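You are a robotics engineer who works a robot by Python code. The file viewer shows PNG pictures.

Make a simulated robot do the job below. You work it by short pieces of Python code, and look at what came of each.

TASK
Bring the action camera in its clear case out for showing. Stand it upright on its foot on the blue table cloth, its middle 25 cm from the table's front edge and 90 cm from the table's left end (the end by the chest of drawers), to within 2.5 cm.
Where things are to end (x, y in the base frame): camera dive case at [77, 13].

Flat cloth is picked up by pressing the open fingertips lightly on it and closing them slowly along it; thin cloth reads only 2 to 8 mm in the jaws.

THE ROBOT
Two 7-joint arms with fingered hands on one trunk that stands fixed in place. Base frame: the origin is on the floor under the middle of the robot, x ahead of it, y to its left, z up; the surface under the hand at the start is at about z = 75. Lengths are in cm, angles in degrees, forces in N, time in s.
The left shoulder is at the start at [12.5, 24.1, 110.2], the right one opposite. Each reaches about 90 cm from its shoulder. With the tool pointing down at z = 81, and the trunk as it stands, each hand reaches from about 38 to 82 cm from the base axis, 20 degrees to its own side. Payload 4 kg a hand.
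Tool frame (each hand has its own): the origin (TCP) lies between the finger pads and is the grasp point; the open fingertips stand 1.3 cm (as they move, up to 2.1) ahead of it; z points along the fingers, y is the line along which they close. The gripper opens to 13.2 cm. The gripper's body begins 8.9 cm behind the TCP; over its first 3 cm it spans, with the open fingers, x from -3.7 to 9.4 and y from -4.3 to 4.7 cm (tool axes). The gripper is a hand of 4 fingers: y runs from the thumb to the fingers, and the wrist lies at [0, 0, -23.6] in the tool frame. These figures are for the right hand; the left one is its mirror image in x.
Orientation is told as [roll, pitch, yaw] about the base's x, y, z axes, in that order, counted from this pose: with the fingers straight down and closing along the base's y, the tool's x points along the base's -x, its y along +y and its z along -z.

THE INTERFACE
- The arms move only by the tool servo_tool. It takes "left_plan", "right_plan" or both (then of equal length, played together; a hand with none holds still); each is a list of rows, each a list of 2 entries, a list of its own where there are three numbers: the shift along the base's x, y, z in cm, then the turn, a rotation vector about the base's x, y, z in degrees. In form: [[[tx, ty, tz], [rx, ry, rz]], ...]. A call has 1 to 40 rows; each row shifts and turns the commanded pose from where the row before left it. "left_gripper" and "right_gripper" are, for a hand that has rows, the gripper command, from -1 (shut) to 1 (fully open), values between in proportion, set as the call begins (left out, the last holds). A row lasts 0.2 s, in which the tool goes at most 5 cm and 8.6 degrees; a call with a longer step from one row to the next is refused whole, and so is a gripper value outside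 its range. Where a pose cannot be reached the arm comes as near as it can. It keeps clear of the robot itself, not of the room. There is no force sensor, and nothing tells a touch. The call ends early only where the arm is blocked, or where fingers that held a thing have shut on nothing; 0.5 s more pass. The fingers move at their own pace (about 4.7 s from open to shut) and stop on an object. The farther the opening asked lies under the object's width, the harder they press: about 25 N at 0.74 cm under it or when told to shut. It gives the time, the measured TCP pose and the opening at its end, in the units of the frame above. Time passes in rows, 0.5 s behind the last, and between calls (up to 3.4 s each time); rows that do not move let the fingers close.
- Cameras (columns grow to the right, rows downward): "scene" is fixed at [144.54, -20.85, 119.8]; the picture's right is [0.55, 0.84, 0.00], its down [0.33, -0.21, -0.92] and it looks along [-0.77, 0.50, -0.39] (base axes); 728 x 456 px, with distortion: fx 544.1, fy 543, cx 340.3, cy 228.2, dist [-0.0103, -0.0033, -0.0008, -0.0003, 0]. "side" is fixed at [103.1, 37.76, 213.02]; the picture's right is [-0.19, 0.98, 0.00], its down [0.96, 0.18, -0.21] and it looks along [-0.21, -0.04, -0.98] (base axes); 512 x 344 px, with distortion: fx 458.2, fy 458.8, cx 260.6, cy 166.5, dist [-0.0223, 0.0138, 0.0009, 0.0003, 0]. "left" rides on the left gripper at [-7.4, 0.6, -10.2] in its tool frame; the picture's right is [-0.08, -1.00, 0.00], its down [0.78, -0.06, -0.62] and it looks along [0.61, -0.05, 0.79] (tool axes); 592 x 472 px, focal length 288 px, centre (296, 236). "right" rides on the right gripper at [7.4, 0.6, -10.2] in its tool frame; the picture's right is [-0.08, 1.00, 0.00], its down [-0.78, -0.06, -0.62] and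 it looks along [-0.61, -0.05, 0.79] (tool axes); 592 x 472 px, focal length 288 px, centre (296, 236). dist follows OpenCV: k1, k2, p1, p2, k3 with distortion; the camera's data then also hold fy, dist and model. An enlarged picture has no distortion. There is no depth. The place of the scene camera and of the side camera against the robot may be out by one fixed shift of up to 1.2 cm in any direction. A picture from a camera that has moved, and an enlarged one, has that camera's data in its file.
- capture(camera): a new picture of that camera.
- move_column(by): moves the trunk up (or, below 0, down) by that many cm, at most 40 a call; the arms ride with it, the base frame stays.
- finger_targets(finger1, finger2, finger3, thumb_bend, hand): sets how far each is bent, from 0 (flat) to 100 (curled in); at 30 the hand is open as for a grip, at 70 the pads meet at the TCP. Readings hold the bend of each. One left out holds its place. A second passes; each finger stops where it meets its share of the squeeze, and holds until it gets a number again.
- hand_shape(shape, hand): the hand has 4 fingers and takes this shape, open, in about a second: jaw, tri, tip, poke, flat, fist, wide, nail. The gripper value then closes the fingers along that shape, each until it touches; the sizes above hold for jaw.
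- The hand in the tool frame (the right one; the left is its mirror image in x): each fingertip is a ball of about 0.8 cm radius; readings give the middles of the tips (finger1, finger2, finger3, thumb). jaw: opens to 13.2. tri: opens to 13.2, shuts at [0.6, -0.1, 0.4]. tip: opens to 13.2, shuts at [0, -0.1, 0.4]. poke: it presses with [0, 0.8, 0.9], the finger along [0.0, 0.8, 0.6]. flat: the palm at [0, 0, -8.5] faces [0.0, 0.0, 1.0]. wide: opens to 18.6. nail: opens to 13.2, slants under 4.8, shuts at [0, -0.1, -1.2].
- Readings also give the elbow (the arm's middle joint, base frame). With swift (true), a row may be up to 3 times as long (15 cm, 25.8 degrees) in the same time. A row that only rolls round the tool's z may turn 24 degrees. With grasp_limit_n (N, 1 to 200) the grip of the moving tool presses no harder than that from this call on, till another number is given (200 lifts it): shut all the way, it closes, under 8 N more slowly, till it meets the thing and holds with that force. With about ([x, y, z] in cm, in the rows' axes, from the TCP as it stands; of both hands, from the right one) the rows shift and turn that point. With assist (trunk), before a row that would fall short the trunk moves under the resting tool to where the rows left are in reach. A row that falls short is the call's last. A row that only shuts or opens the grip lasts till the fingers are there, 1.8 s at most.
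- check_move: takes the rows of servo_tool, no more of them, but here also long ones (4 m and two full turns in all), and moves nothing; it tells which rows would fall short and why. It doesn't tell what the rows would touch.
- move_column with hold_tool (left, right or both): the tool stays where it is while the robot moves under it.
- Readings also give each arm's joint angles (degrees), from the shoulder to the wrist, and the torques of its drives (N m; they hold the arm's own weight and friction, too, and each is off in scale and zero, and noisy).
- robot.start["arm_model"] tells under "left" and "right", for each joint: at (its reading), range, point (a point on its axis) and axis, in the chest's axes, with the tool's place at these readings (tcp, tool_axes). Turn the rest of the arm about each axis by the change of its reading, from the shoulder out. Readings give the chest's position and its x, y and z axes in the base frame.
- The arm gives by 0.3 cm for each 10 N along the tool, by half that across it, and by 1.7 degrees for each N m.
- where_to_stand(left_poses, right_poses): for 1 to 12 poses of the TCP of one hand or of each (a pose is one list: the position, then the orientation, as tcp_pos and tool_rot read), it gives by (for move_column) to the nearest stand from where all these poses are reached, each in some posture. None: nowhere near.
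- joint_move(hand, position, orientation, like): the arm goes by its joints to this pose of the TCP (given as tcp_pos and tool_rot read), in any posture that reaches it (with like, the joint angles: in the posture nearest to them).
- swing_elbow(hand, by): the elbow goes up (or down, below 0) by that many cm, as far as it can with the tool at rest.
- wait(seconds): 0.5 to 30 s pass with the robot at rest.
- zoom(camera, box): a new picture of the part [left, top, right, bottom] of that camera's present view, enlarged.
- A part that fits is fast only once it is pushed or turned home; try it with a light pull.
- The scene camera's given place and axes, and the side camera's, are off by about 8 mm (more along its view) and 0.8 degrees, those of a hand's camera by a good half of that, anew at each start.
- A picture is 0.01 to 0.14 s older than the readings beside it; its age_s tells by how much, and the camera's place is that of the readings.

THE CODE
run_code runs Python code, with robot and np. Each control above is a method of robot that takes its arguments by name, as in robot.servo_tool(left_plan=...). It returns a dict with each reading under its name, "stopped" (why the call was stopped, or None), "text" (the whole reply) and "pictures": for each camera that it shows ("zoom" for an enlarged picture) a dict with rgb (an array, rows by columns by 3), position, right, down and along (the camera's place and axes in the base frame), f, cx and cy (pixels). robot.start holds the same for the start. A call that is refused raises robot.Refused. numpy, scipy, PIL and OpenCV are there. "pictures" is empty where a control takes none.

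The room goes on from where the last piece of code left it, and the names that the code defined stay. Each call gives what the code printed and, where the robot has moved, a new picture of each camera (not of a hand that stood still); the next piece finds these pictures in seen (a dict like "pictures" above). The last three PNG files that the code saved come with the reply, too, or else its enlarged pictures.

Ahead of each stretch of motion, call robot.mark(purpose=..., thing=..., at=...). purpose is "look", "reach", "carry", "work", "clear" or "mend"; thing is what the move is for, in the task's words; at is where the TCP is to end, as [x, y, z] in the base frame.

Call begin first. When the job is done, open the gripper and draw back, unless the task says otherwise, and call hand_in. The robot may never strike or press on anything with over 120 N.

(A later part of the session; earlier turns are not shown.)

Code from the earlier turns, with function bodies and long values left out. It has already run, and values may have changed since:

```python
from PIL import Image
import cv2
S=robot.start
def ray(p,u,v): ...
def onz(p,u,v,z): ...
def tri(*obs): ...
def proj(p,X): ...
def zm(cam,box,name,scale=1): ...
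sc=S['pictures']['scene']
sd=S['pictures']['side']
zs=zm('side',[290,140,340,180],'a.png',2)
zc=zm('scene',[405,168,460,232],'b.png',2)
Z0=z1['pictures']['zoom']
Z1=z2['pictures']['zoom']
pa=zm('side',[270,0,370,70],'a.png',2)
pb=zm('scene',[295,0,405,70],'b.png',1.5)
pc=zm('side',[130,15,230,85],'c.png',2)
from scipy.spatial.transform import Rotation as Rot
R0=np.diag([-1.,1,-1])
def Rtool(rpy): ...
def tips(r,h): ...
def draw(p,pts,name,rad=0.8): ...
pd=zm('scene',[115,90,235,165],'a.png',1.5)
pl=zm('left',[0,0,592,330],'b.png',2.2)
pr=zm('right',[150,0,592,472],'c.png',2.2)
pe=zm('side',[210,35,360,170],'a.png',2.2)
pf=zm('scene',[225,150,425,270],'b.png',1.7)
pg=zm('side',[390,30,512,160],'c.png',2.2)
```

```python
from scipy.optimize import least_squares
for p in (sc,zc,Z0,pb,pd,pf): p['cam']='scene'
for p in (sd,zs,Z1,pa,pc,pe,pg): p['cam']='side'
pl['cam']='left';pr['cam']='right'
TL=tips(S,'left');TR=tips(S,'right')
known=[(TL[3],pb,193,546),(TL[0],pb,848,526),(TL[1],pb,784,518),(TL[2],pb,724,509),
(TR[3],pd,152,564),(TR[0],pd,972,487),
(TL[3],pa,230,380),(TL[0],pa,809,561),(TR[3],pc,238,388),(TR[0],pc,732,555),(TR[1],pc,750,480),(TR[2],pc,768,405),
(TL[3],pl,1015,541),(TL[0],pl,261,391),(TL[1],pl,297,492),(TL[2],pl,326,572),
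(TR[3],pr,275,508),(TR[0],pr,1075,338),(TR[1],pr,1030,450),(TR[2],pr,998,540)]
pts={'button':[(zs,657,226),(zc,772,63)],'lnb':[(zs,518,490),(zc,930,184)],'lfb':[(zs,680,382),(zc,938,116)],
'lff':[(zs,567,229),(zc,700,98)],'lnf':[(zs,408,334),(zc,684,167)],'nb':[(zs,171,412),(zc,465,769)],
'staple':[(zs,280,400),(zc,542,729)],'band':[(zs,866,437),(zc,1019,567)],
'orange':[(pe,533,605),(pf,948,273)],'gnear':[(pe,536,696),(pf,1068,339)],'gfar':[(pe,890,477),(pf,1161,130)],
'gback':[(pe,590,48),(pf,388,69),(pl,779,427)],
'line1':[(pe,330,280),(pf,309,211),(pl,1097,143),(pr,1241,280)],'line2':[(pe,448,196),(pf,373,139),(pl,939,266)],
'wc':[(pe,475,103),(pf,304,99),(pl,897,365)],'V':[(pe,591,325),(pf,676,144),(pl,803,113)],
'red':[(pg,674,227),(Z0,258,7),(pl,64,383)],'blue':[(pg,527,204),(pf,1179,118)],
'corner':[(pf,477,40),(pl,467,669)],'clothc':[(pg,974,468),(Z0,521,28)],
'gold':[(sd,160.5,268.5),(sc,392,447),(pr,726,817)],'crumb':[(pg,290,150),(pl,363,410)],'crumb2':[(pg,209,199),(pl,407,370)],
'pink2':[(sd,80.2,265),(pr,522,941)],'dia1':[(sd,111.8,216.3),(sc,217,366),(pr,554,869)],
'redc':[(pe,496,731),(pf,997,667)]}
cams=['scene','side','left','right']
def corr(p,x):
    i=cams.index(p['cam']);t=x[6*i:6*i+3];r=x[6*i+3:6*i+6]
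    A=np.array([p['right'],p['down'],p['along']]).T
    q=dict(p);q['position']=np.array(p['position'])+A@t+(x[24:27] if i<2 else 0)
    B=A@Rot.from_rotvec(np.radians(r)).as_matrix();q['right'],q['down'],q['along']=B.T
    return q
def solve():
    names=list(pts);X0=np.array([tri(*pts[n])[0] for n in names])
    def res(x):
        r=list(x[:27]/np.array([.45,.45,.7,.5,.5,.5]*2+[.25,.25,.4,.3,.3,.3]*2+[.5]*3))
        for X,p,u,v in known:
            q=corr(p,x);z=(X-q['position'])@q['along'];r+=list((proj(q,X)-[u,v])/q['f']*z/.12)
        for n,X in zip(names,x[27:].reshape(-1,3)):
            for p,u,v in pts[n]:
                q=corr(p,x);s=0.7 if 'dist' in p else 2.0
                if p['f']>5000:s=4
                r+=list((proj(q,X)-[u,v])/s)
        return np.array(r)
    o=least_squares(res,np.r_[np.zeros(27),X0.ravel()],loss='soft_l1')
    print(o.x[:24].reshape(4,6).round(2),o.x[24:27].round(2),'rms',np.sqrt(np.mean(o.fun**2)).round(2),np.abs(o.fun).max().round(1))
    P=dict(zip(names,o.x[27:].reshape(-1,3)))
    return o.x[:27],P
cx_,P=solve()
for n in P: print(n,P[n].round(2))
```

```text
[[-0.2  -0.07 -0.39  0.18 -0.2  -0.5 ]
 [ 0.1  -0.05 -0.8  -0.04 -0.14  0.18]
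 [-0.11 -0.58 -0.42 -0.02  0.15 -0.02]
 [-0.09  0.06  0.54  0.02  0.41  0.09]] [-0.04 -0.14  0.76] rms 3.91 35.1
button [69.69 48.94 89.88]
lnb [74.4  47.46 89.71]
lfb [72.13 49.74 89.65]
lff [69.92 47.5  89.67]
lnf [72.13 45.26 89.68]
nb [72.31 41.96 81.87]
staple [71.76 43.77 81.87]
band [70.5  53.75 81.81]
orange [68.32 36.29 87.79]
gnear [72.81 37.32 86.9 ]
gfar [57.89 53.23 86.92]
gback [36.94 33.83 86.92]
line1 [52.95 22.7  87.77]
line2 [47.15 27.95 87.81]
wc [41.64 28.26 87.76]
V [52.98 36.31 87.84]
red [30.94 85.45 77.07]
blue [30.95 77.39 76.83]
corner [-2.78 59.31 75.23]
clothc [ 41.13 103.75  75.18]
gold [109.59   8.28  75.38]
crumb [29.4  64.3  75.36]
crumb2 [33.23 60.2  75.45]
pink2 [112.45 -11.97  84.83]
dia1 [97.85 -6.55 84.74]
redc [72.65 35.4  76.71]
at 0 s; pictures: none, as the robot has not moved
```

```python
for n in pts:
    e=[(proj(corr(p,cx_),P[n])-[u,v]).round(1).tolist() for p,u,v in pts[n]]
    if np.abs(e).max()>2.5: print(n,e)
for X,p,u,v in known:
    q=corr(p,cx_);z=(X-q['position'])@q['along'];print(p['cam'],((proj(q,X)-[u,v])/q['f']*z).round(2))
for p in (pl,pr,S['pictures']['left']): print(p['position'],p['along'])
def table():
    fe=[onz(corr(sd,cx_),u/2.5,v/2.5,75.2) for u,v in [(0,520),(200,393),(500,200),(700,80)]]+[P['corner']]
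    fe=np.array(fe)[:,:2];c=fe.mean(0);t=np.linalg.svd(fe-c)[2][0];t*=np.sign(t[0]);n=np.array([-t[1],t[0]])
    print(t,n,((fe-c)@n).round(2))
    le=np.array([P['corner'],P['clothc']])[:,:2];print(le@t)
    print('target',n*(c@n+25)+t*((le@t).mean()+90));return c,t,n,le
table()
```

```text
wc [[-1.5, -0.8], [3.7, 0.8], [1.0, 2.0]]
V [[-5.3, 0.7], [0.3, -0.4], [-1.4, 0.5]]
scene [ 0.   -0.07]
scene [-0.   -0.05]
scene [0.01 0.05]
scene [ 0.02 -0.04]
scene [0.02 0.13]
scene [-1.72 -0.83]
side [ 0.26 -0.19]
side [-0.02 -0.02]
side [-0.02  0.07]
side [ 0.97 -4.22]
side [ 0.01 -0.02]
side [-1.03  4.17]
left [-0.26 -0.02]
left [ 0.04 -0.06]
left [ 0.04 -0.06]
left [-0.07  0.01]
right [ 0.07 -0.08]
right [-0.15  0.04]
right [-0.01  0.07]
right [-0.06  0.07]
[ 54.84  42.97 120.77] [-0.6146 -0.0464 -0.7875]
[ 45.14   5.17 107.76] [ 0.615  -0.0469 -0.787 ]
[ 54.84  42.97 120.77] [-0.6146 -0.0464 -0.7875]
[ 0.70697462 -0.70723892] [0.70723892 0.70697462] [ 0.06  0.05 -0.37  0.29 -0.03]
[-43.90841535 -44.30387366]
target [78.41328219 13.4923924 ]
at 0 s; pictures: none, as the robot has not moved
```

```python
known[5]=(TR[2],pd,972,487);known[9]=(TR[2],pc,732,555);known[11]=(TR[0],pc,768,405)
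pts.pop('V')
cx_,P=solve()
for n in P: print(n,P[n].round(2))
table()
q=corr(zs,cx_)
for nm,uv,z in [('front near',(332,378),89),('front far',(672,120),89),('back far',(786,262),89),('back near',(440,535),89),('lens near',(312,335),87),('lens far',(520,187),87),('lens top',(430,237),89),('front button',(548,178),86.5),('side button',(760,182),86),('screw',(305,495),83),('prong1',(347,275),83),('prong2',(473,188),83)]:
    print(nm,onz(q,*uv,z).round(2))
qc=corr(zc,cx_)
print(tri((q,347,280),(qc,503,622)),tri((q,475,194),(qc,520,553)))
```

```text
[[-0.18  0.   -0.47  0.24 -0.17 -0.57]
 [ 0.1  -0.12 -1.05 -0.08 -0.11  0.17]
 [-0.08 -0.58 -0.44 -0.    0.08 -0.05]
 [-0.08  0.06  0.56  0.03  0.37  0.06]] [-0.05 -0.18  0.65] rms 0.51 2.3
button [69.69 48.99 89.84]
lnb [74.41 47.5  89.66]
lfb [72.14 49.79 89.61]
lff [69.92 47.55 89.63]
lnf [72.14 45.3  89.63]
nb [72.33 42.   81.82]
staple [71.78 43.81 81.82]
band [70.52 53.8  81.78]
orange [68.32 36.32 87.74]
gnear [72.82 37.36 86.85]
gfar [57.89 53.28 86.89]
gback [36.93 33.85 86.87]
line1 [52.96 22.71 87.71]
line2 [47.16 27.96 87.75]
wc [41.63 28.26 87.7 ]
red [30.95 85.52 77.1 ]
blue [30.96 77.46 76.84]
corner [-2.78 59.36 75.23]
clothc [ 41.15 103.83  75.24]
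gold [109.67   8.27  75.31]
crumb [29.39 64.37 75.33]
crumb2 [33.22 60.26 75.42]
pink2 [112.53 -12.    84.79]
dia1 [97.96 -6.57 84.67]
redc [72.67 35.44 76.65]
[ 0.70699727 -0.70721628] [0.70721628 0.70699727] [ 0.06  0.05 -0.37  0.28 -0.03]
[-43.94066378 -44.34230871]
target [78.41217636 13.54420302]
front near [72.95 44.26 89.  ]
front far [67.64 49.02 89.  ]
back far [69.66 51.22 89.  ]
back near [75.2  46.41 89.  ]
lens near [71.81 43.92 87.  ]
lens far [68.68 46.89 87.  ]
lens top [70.32 45.44 89.  ]
front button [68.31 47.36 86.5 ]
side button [67.58 50.9  86.  ]
screw [73.61 44.46 83.  ]
prong1 [69.68 44.52 83.  ]
prong2 [67.77 46.39 83.  ]
(array([69.74, 44.64, 82.56]), [0.11, 0.11]) (array([67.84, 46.55, 82.59]), [0.11, 0.11])
at 0 s; pictures: none, as the robot has not moved
```

```python
def bez(ctrl,N):
    ctrl=np.array(ctrl,float);from scipy.special import comb
    k=len(ctrl)-1;u=np.linspace(0,1,400)
    C=sum(comb(k,i)*(u**i*(1-u)**(k-i))[:,None]*ctrl[i] for i in range(k+1))
    L=np.r_[0,np.cumsum(np.linalg.norm(np.diff(C,axis=0),axis=1))]
    s=(1-np.cos(np.linspace(0,np.pi,N+1)))/2
    return np.array([np.interp(s*L[-1],L,C[:,j]) for j in range(3)]).T,s
def rows(ctrl,N,turn=(0,0,0)):
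    C,s=bez(ctrl,N)
    return [[d.tolist(),(np.array(turn,float)*ds).tolist()] for d,ds in zip(np.diff(C,axis=0),np.diff(s))]
def show(r):
    print('stopped',r['stopped'])
    for k in r:
        if k.startswith('left_') or k in('chest position','time'): print(k,r[k])
p0=np.array(S['left_tcp_pos']);pre=np.array([71.2,47.45,94.0])
plan=rows([p0,[62,45.5,108],[71.2,47.45,103],pre],15,(0,0,-45.3))
ck=robot.check_move(left_plan=plan+[[[0,0,-6.4],[0,0,0]],[[0,0,11],[0,0,0]],[[6.3,-34.4,0],[0,0,0]],[[0,0,-18],[0,0,0]]]);print(ck['text'])
if ck['text'].startswith('every row'):
    robot.mark(purpose='reach',thing='action camera in its clear case',at=[71.2,47.45,87.6])
    r=robot.servo_tool(left_plan=plan,left_gripper=-0.12);show(r)
```

```text
left hand would fall short: row 18 (row 18: the arm is stretched; short by 2.2 cm and 0.0 degrees; another posture of the arm reaches the last pose; with assist the robot looks for a place from which the rows are in reach)
left fingertips at the last pose, as now bent (base frame): [[84.5, 16.6, 80.0], [82.9, 18.2, 80.0], [81.2, 19.8, 80.0], [72.2, 7.7, 80.1]]
at 0 s; pictures: scene, side
```

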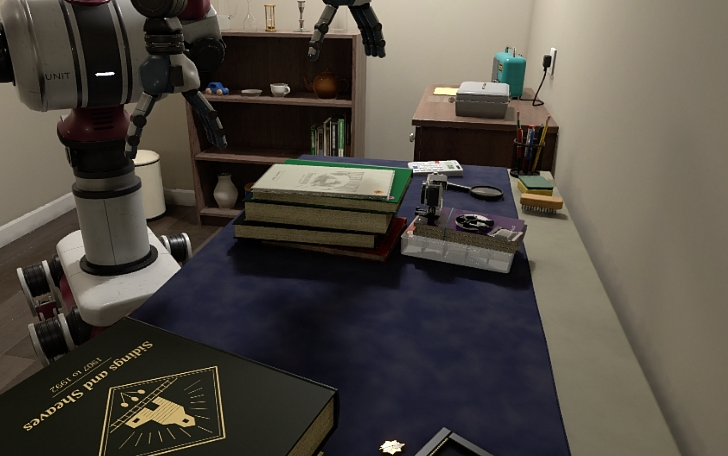

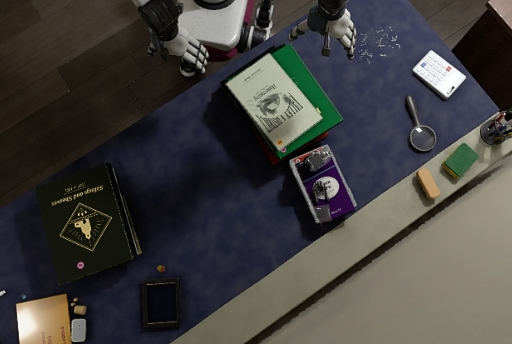

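```python
ang=np.radians(44.6);nv=np.array([np.cos(ang),np.sin(ang),0]);tv=np.array([nv[1],-nv[0],0])
Rg=Rot.from_rotvec(-nv*np.radians(15))*Rot.from_euler('z',-45.4,degrees=True)
turn=np.degrees((Rg*Rot.from_euler('xyz',S['left_tool_rot'],degrees=True).inv()).as_rotvec())
print(Rg.as_euler('xyz',degrees=True),(Rg.as_matrix()@R0).round(2))
plan=rows([p0,[62,45.5,108],[70.5,47.8,103],pre],15,turn)
ck=robot.check_move(left_plan=plan+[[[0,0,-6.4],[0,0,0]],[[0,0,11],[0,0,0]],[[6.3,-34.4,0],[0,0,0]],[[0,0,-18],[0,0,0]]]);print(ck['text'])
if ck['text'].startswith('every row'):
    robot.mark(purpose='reach',thing='action camera in its clear case',at=[71.2,47.45,94.0])
    r=robot.servo_tool(left_plan=plan,left_gripper=-0.12);show(r)
```

```text
[-3.18055468e-15 -1.50000000e+01 -4.54000000e+01] [[-0.68  0.71  0.18]
 [ 0.69  0.7  -0.18]
 [-0.26  0.   -0.97]]
every row is in reach
left fingertips at the last pose, as now bent (base frame): [[84.5, 16.6, 80.6], [83.0, 18.1, 80.0], [81.4, 19.7, 79.5], [72.3, 7.6, 80.2]]
stopped None
time 3.5
left_tcp_pos [71.42, 47.39, 93.96]
left_tool_rot [0.2, -15.0, -45.4]
left_finger_gap 5.74
left_shape jaw
left_bend [53.0, 53.0, 53.0, 53.0]
left_fingertips [[-2.3, 3.69, 0.52], [-0.05, 3.73, 0.49], [2.34, 3.72, 0.53], [0.05, -3.81, 0.4]]
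left_joint angles [138.8, 14.5, -31.7, 54.5, 36.9, -68.0, 2.1]
left_joint torques [18.35, -2.81, -1.39, -5.93, 0.39, 0.07, 0.04]
left_elbow [41.46, 34.19, 125.22]
chest position [10.68, -0.07, 110.75]
at 4 s; pictures: scene, left, side
```

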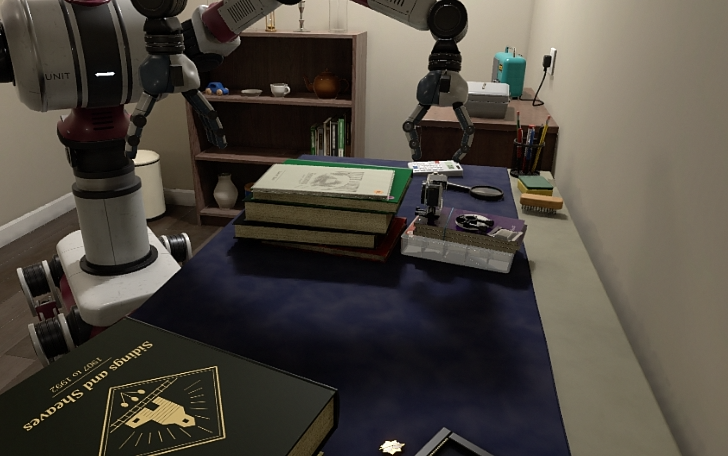

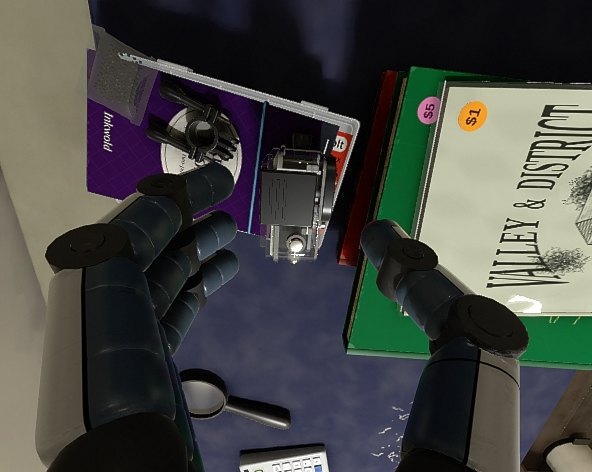

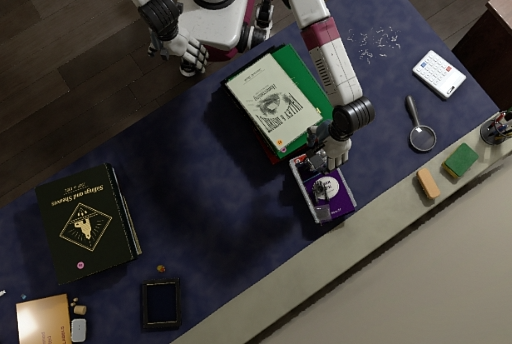

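```python
h1=zm('left',[170,90,450,310],'a.png',2);h1['cam']='left'
s1=zm('scene',[375,105,495,230],'b.png',2);s1['cam']='scene'
T1=tips(r,'left');print(T1.round(2),T1@nv,T1@tv)
draw(corr(h1,cx_),T1,'a.png');draw(corr(s1,cx_),T1,'b.png')
for n in ['button','lnb','lfb','lff','lnf','staple','nb']: print(n,proj(corr(h1,cx_),P[n]).round(0))
```

```text
[[75.7  48.31 94.07]
 [74.2  49.89 93.51]
 [72.58 51.52 92.85]
 [68.75 44.67 93.55]] [87.81972604 87.85962108 87.84976077 80.31935286] [18.75773749 16.57660372 14.27840273 16.46352955]
button [534. 660.]
lnb [385. 345.]
lfb [380. 571.]
lff [599. 583.]
lnf [622. 364.]
staple [659. 247.]
nb [717. 157.]
at 4 s; pictures: a.png, b.png
```

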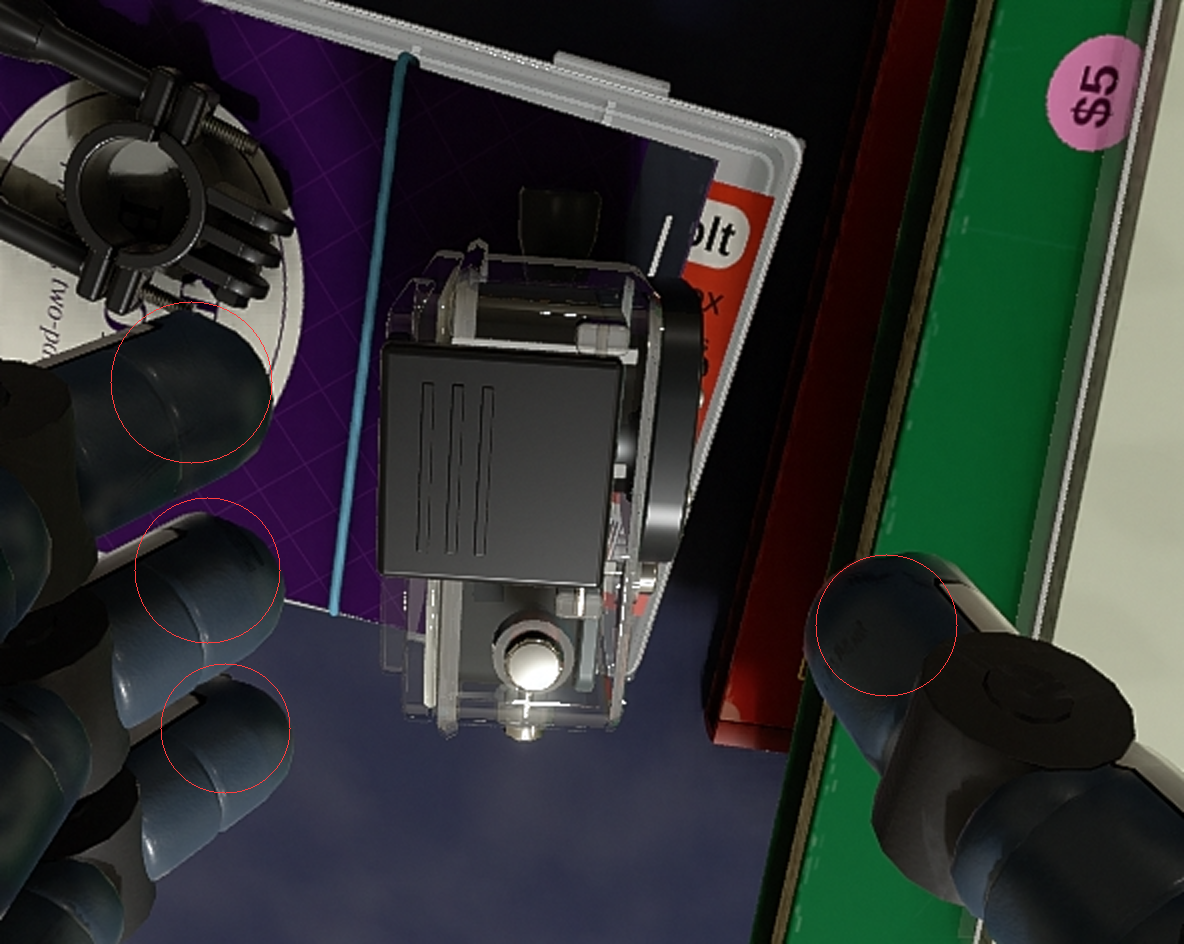

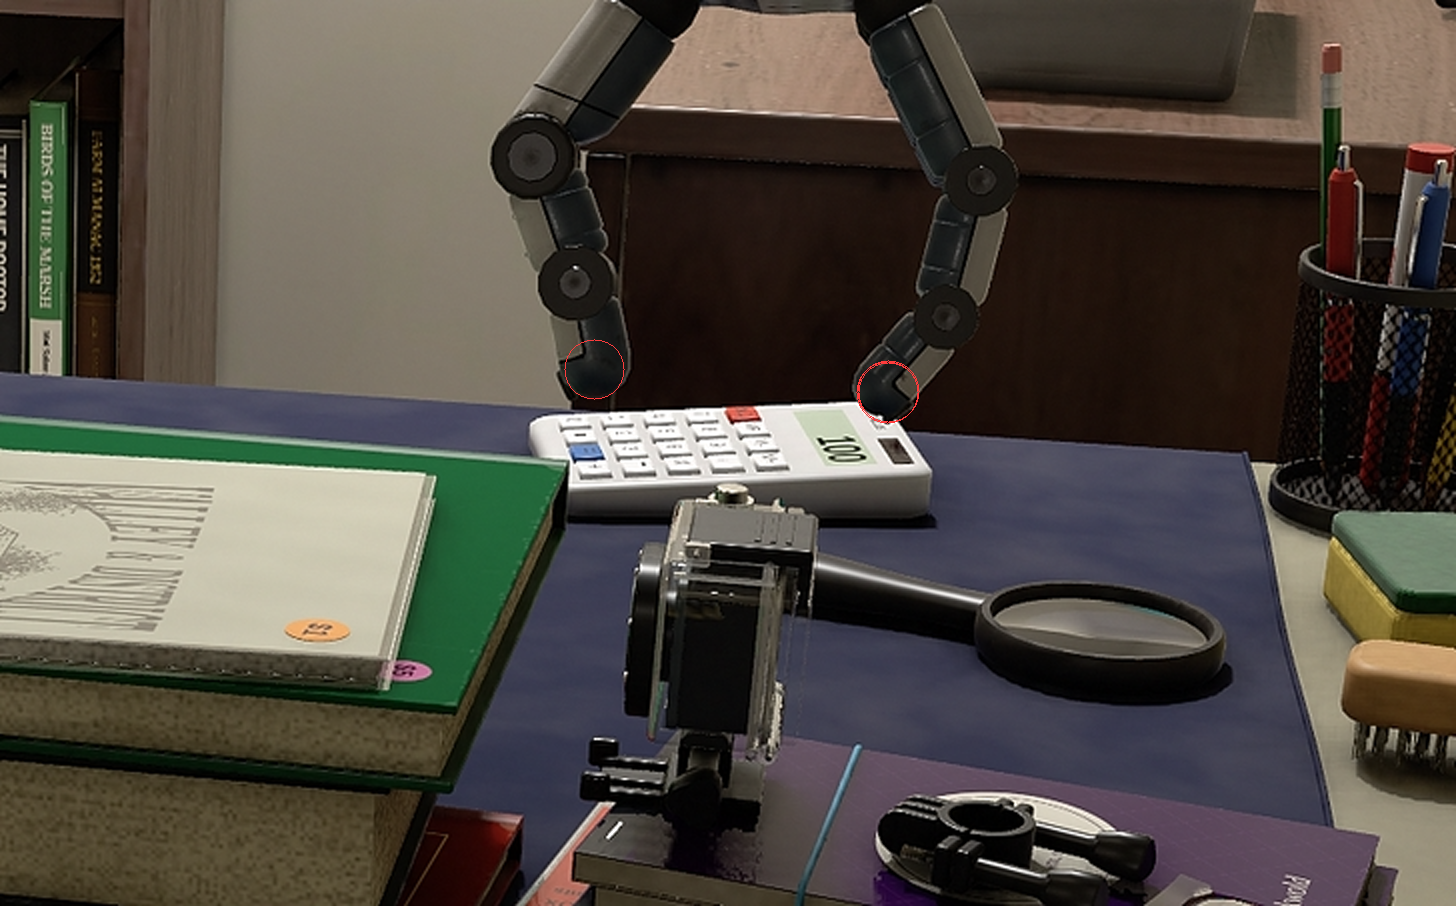

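```python
q=corr(h1,cx_)
def ntz(X): return np.array([X@nv,X@tv,X[2]]).round(2)
for nm,uv,z in [('lens near',(697,285),86.8),('lens far',(672,558),86.8),('lens top',(697,430),88.8),('door near',(398,300),87),('door far',(383,668),88.3),('body near',(560,260),87),('body far',(560,728),89),('latch back',(382,460),89.5),('book edge',(915,330),86.87),('book edge',(880,490),86.87),('front button',(655,578),85.5)]:
    print(nm,ntz(onz(q,*uv,z)))
qc=corr(zc,cx_)
def ont(p,u,v,t):
    o,d=ray(p,u,v);return o+d*(t-o@tv)/(d@tv)
for nm,uv,t in [('lens top',(598,175),16.7),('lens bot',(562,498),18.2),('latch bottom',(924,305),18.6),('door top',(925,290),13.5),('door bot',(900,560),19.2),('hinge',(862,590),19.5),('foot back',(823,702),17.9),('foot front',(640,690),17.9),('body bot',(612,555),19.8)]:
    print(nm,ntz(ont(qc,*uv,t)))
print(ntz(np.array(r['left_tcp_pos'])),ntz(pre));print(robot.capture(camera='left').get('left_tcp_pos'))
```

```text
lens near [81.85 19.16 86.8 ]
lens far [81.69 14.7  86.8 ]
lens top [81.9  17.38 88.8 ]
door near [86.4  18.62 87.  ]
door far [86.35 13.04 88.3 ]
body near [83.99 19.39 87.  ]
body far [83.48 12.52 89.  ]
latch back [86.35 16.81 89.5 ]
book edge [78.38 18.74 86.87]
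book edge [78.44 16.14 86.87]
front button [81.74 13.84 85.5 ]
lens top [81.95 16.7  88.9 ]
lens bot [81.86 18.2  84.79]
latch bottom [86.43 18.6  88.05]
door top [86.35 13.5  86.58]
door bot [86.42 19.2  84.68]
hinge [85.97 19.5  84.32]
foot back [85.54 17.9  82.06]
foot front [83.08 17.9  82.  ]
body bot [82.67 19.8  84.63]
[84.13 16.4  93.96] [84.01 16.21 94.  ]
None
at 4 s; pictures: none, as the robot has not moved
```

```python
grasp=pre-0.3*tv+0.04*nv+[0,0,-6.75]
robot.mark(purpose='reach',thing='action camera in its clear case',at=grasp.round(2).tolist())
r=robot.servo_tool(left_plan=rows([pre,grasp],6));show(r)
T=tips(r,'left');print([ntz(x) for x in T])
s2=zm('scene',[385,140,485,245],'b.png',1.5)
```

```text
stopped None
time 5.2
left_tcp_pos [71.24, 47.67, 87.15]
left_tool_rot [0.2, -14.9, -45.4]
left_finger_gap 5.74
left_shape jaw
left_bend [53.0, 53.0, 53.0, 53.0]
left_fingertips [[-2.3, 3.69, 0.52], [-0.05, 3.73, 0.49], [2.34, 3.72, 0.53], [0.05, -3.81, 0.4]]
left_joint angles [133.2, 15.3, -29.9, 56.6, 40.0, -61.5, -1.6]
left_joint torques [19.79, -2.3, -1.61, -5.7, 0.38, 0.11, 0.07]
left_elbow [43.14, 34.69, 121.97]
chest position [10.68, -0.07, 110.75]
[array([87.89, 18.43, 87.25]), array([87.93, 16.25, 86.7 ]), array([87.92, 13.95, 86.05]), array([80.39, 16.14, 86.74])]
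at 5 s; pictures: scene, left, side, b.png
```

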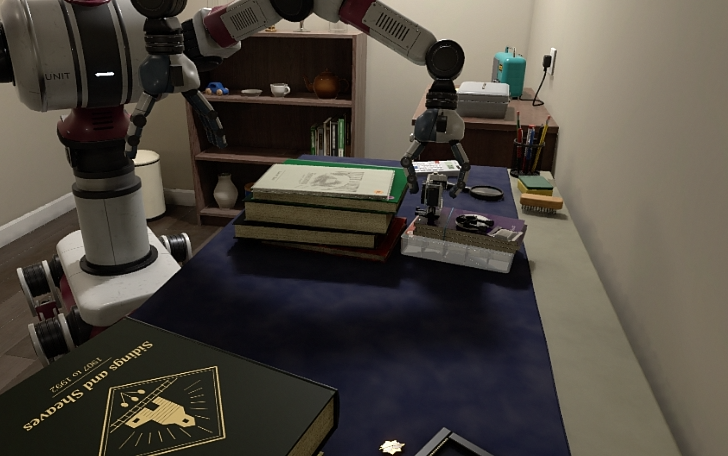

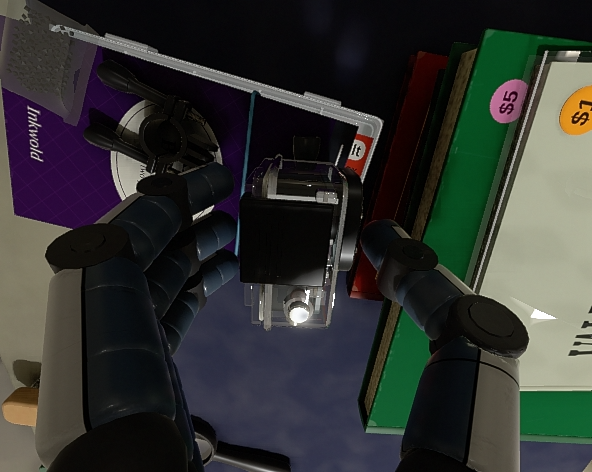

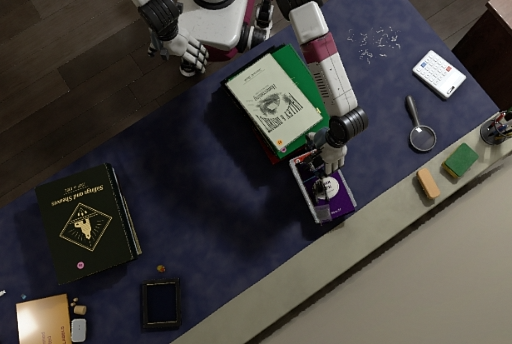

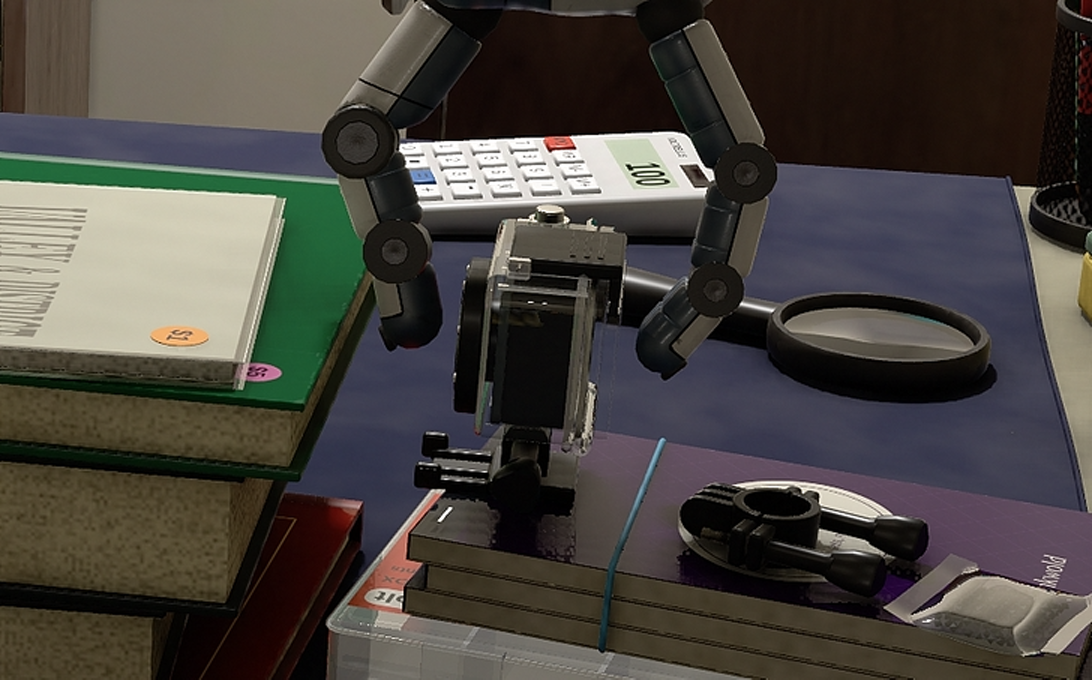

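```python
Zr=[[0,0,0],[0,0,0]]
r=robot.servo_tool(left_plan=[Zr],left_gripper=-1,grasp_limit_n=14);show(r)
s3=zm('scene',[385,140,485,245],'b.png',1.5);s3['cam']='scene'
h3=zm('left',[170,120,450,340],'a.png',1.6);h3['cam']='left'
rg=r
```

```text
stopped None
time 6.5
left_tcp_pos [71.23, 47.68, 87.16]
left_tool_rot [0.2, -14.9, -45.4]
left_finger_gap 4.16
left_shape jaw
left_bend [58.0, 58.0, 58.0, 57.0]
left_fingertips [[-2.27, 2.89, 0.49], [-0.03, 2.96, 0.52], [2.34, 2.75, 0.52], [0.04, -2.98, 0.29]]
left_joint angles [133.3, 15.3, -29.9, 56.7, 40.0, -61.4, -1.6]
left_joint torques [19.73, -2.87, -1.7, -5.47, 0.33, 0.04, 0.03]
left_elbow [42.89, 34.45, 122.3]
chest position [10.68, -0.07, 110.75]
at 7 s; pictures: scene, left, side, b.png, a.png
```

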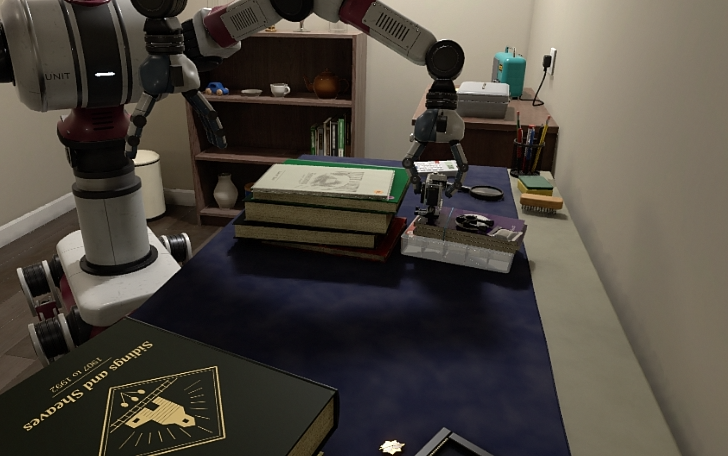

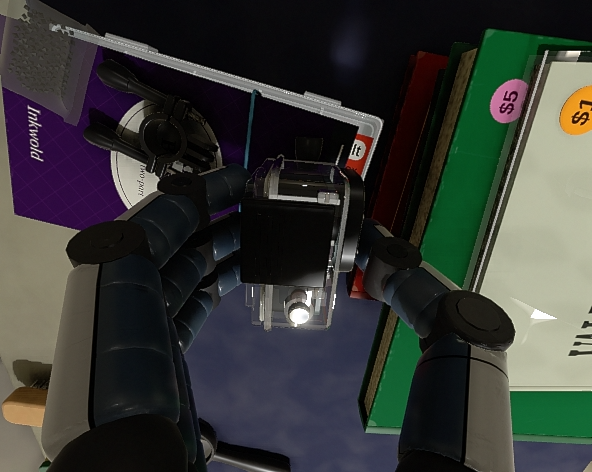

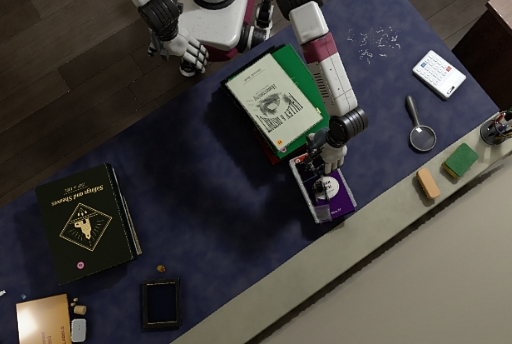

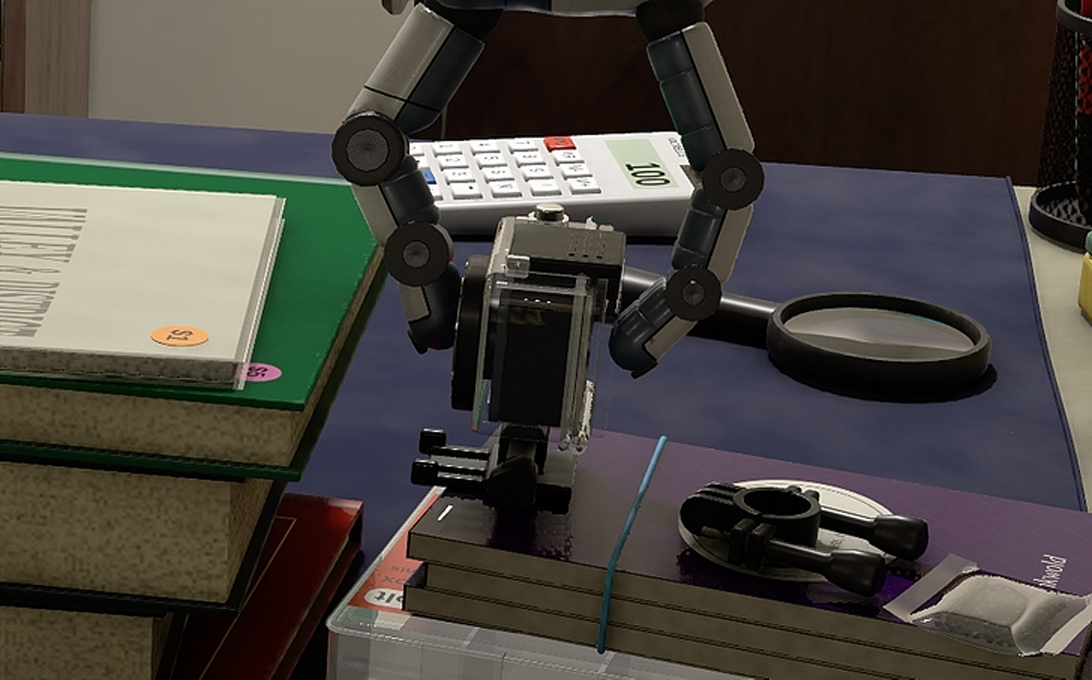

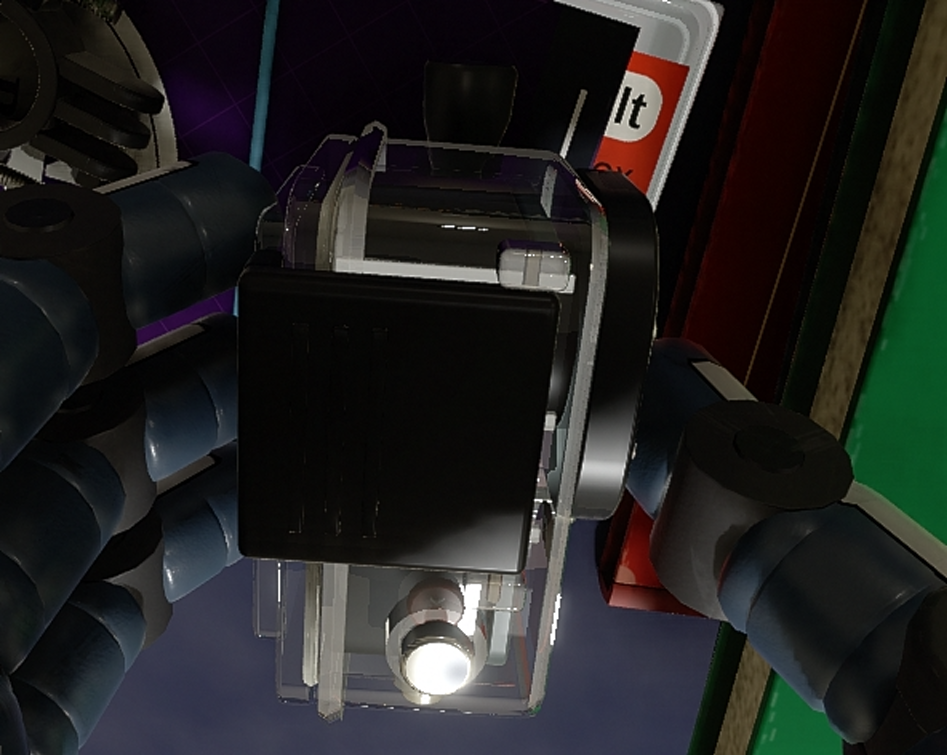

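```python
n0=np.array([1,1,0])/2**.5;t0=np.array([1,-1,0])/2**.5
e1=zm('side',[70,75,220,180],'a.png',2);e1['cam']='side'
def overlay(p,name):
    q=corr(p,cx_);im=np.ascontiguousarray((255*(p['rgb']/255.)**.6).astype(np.uint8))
    for nn,col in [(40.0,(255,0,0)),(39.0,(0,255,0))]:
        for tt in np.arange(10,90,3.):
            uv=proj(q,nn*n0+tt*t0+[0,0,75.25]);cv2.circle(im,tuple(int(round(a)) for a in uv),2,col,-1)
    Image.fromarray(im).save(name)
overlay(e1,'a.png');overlay(pr,'b.png')
above=np.array([77.5,13.2,82.4])
ctrl=[grasp,grasp+[0,0,13],grasp+[0.5,0,17],[76,22,104],above+[0,0,17],above+[0,0,10],above]
C,_=bez(ctrl,22)
for c in C: print(c.round(1),'foot z',round(c[2]-5.4,1),'prong n',round(c@nv-3.5,1),'t',round(c@tv,1))
plan=rows(ctrl,22);print(robot.check_move(left_plan=plan+[[[0,0,-2],[0,0,0]]])['text'])
```

```text
[71.  47.7 87.2] foot z 81.8 prong n 80.6 t 15.9
[71.  47.7 87.5] foot z 82.1 prong n 80.6 t 15.9
[71.  47.7 88.4] foot z 83.0 prong n 80.6 t 15.9
[71.  47.7 89.8] foot z 84.4 prong n 80.5 t 15.9
[71.1 47.6 91.8] foot z 86.4 prong n 80.5 t 16.0
[71.2 47.2 94.1] foot z 88.7 prong n 80.3 t 16.4
[71.4 46.1 96.8] foot z 91.4 prong n 79.7 t 17.3
[71.9 43.9 99. ] foot z 93.6 prong n 78.5 t 19.2
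[ 72.5  40.7 100.5] foot z 95.1 prong n 76.7 t 21.9
[ 73.2  37.1 101.3] foot z 95.9 prong n 74.7 t 25.0
[ 73.9  33.2 101.4] foot z 96.0 prong n 72.4 t 28.3
[ 74.7  29.2 101.2] foot z 95.8 prong n 70.2 t 31.6
[ 75.4  25.3 100.4] foot z 95.0 prong n 67.9 t 34.9
[76.  21.6 99.1] foot z 93.7 prong n 65.8 t 38.0
[76.6 18.4 97.3] foot z 91.9 prong n 63.9 t 40.7
[77.  15.8 94.9] foot z 89.5 prong n 62.5 t 42.8
[77.3 14.3 92.1] foot z 86.7 prong n 61.6 t 44.1
[77.4 13.5 89.3] foot z 83.9 prong n 61.2 t 44.7
[77.5 13.3 86.9] foot z 81.5 prong n 61.0 t 44.9
[77.5 13.2 85. ] foot z 79.6 prong n 61.0 t 45.0
[77.5 13.2 83.5] foot z 78.1 prong n 61.0 t 45.0
[77.5 13.2 82.7] foot z 77.3 prong n 61.0 t 45.0
[77.5 13.2 82.4] foot z 77.0 prong n 61.0 t 45.0
every row is in reach
left fingertips at the last pose, as now bent (base frame): [[81.3, 13.6, 80.4], [79.8, 15.1, 79.8], [78.1, 16.6, 79.2], [75.5, 11.0, 80.0]]
at 7 s; pictures: scene, side, a.png, b.png
```

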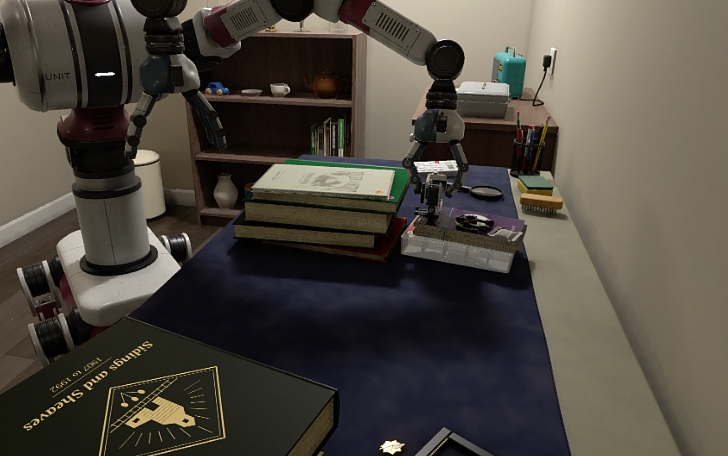

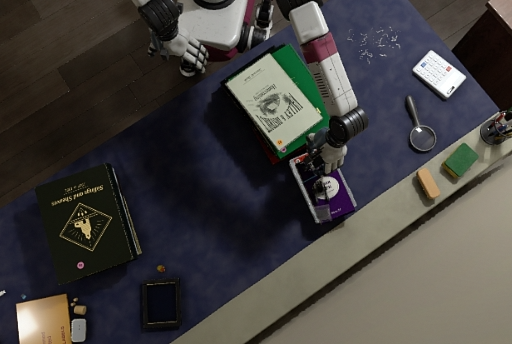

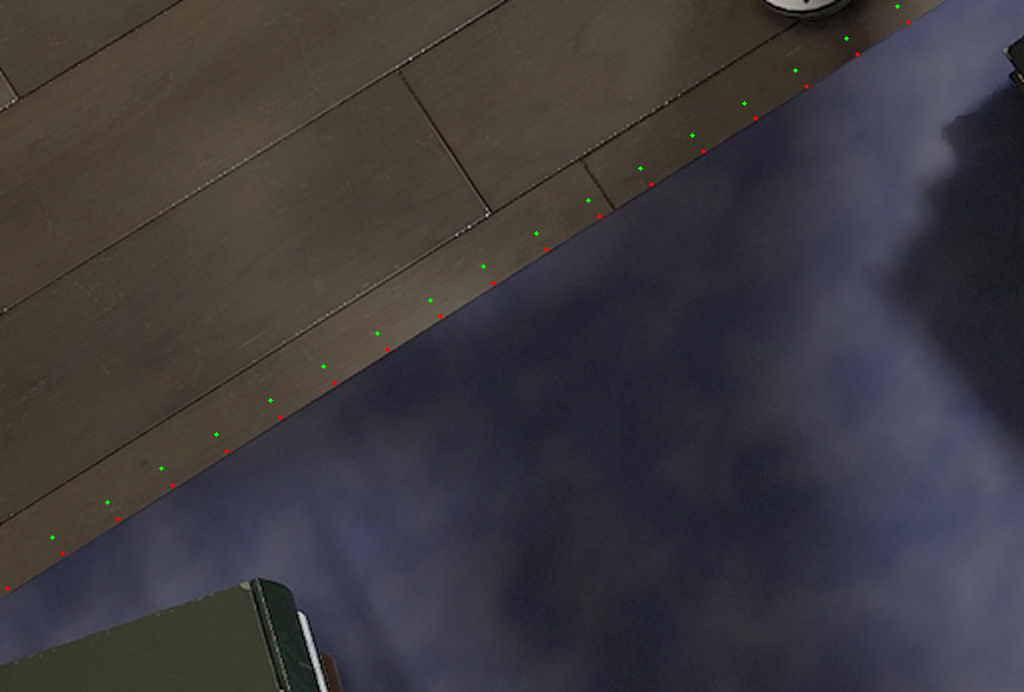

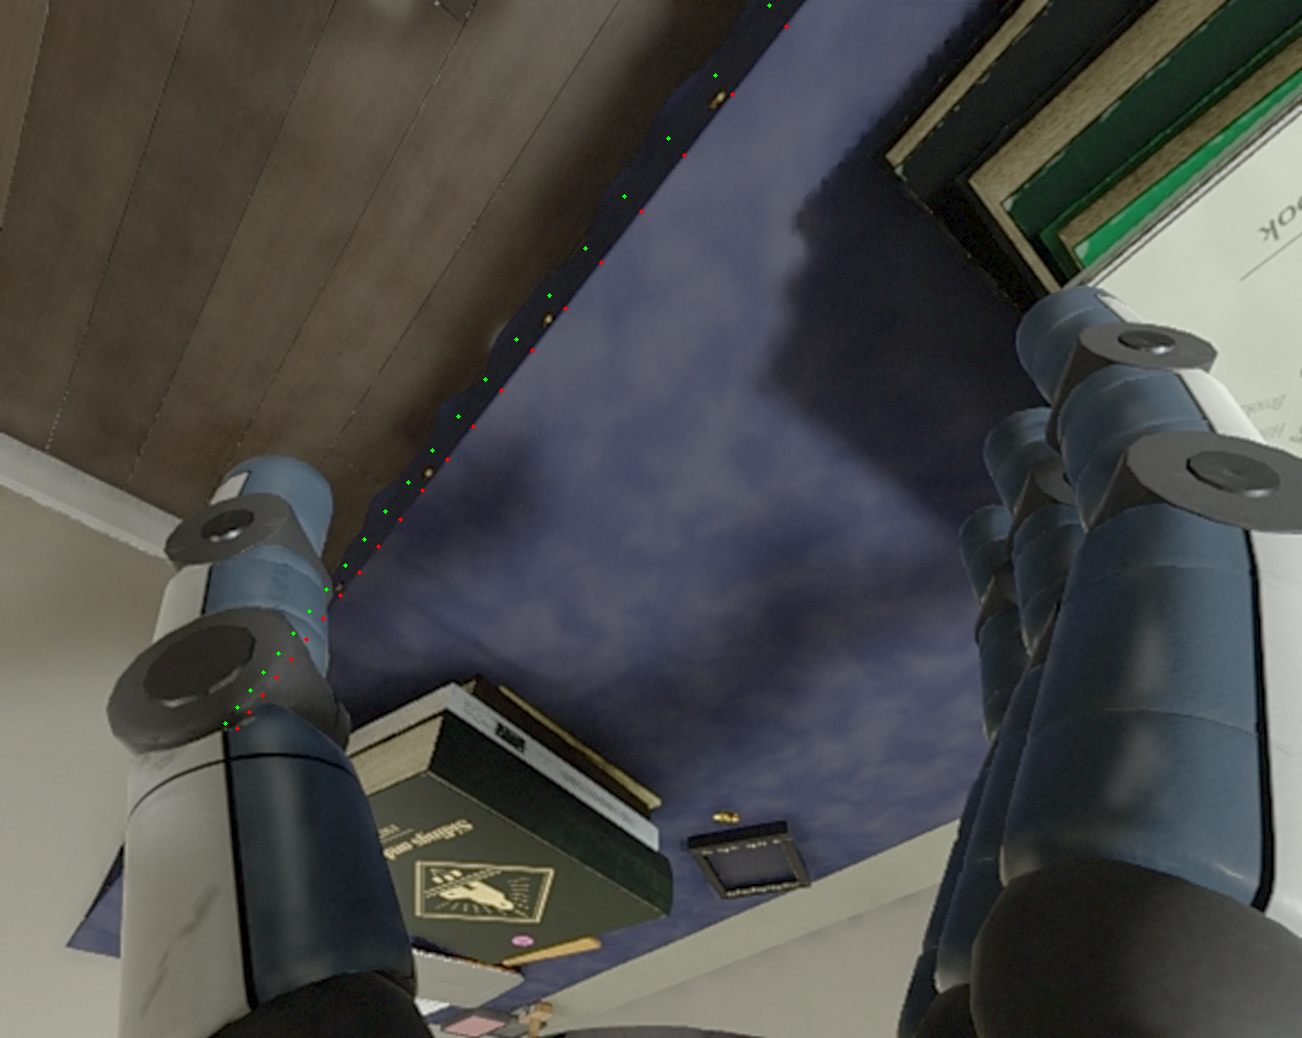

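```python
above=np.array([77.8,13.3,82.3])
ctrl=[grasp,grasp+[0,0,12],grasp+[0.5,0,14.5],[76.5,22,100],above+[0,0,15],above+[0,0,9],above]
plan=rows(ctrl,22)
ck=robot.check_move(left_plan=plan+[[[0,0,-2],[0,0,0]]]);print(ck['text'])
if ck['text'].startswith('every row'):
    robot.mark(purpose='carry',thing='action camera in its clear case',at=[77.8,13.3,80.6])
    r=robot.servo_tool(left_plan=plan);show(r)
    s4=zm('scene',[235,230,345,320],'b.png',2);s4['cam']='scene'
    h4=zm('left',[170,120,450,340],'a.png',1.6);h4['cam']='left'
```

```text
every row is in reach
left fingertips at the last pose, as now bent (base frame): [[81.6, 13.7, 80.3], [80.1, 15.2, 79.7], [78.4, 16.8, 79.1], [75.8, 11.1, 79.9]]
stopped None
time 11.2
left_tcp_pos [77.97, 13.17, 82.21]
left_tool_rot [-0.2, -15.0, -45.2]
left_finger_gap 4.18
left_shape jaw
left_bend [58.0, 58.0, 58.0, 57.0]
left_fingertips [[-2.27, 2.89, 0.49], [-0.03, 2.96, 0.52], [2.34, 2.75, 0.52], [0.04, -2.98, 0.29]]
left_joint angles [127.3, -13.1, -13.6, 53.6, 35.3, -49.8, 32.6]
left_joint torques [21.95, 2.54, -1.61, -6.35, 0.37, 0.29, 0.06]
left_elbow [45.22, 16.76, 119.25]
chest position [10.66, -0.07, 110.77]
at 11 s; pictures: scene, left, side, b.png, a.png
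```

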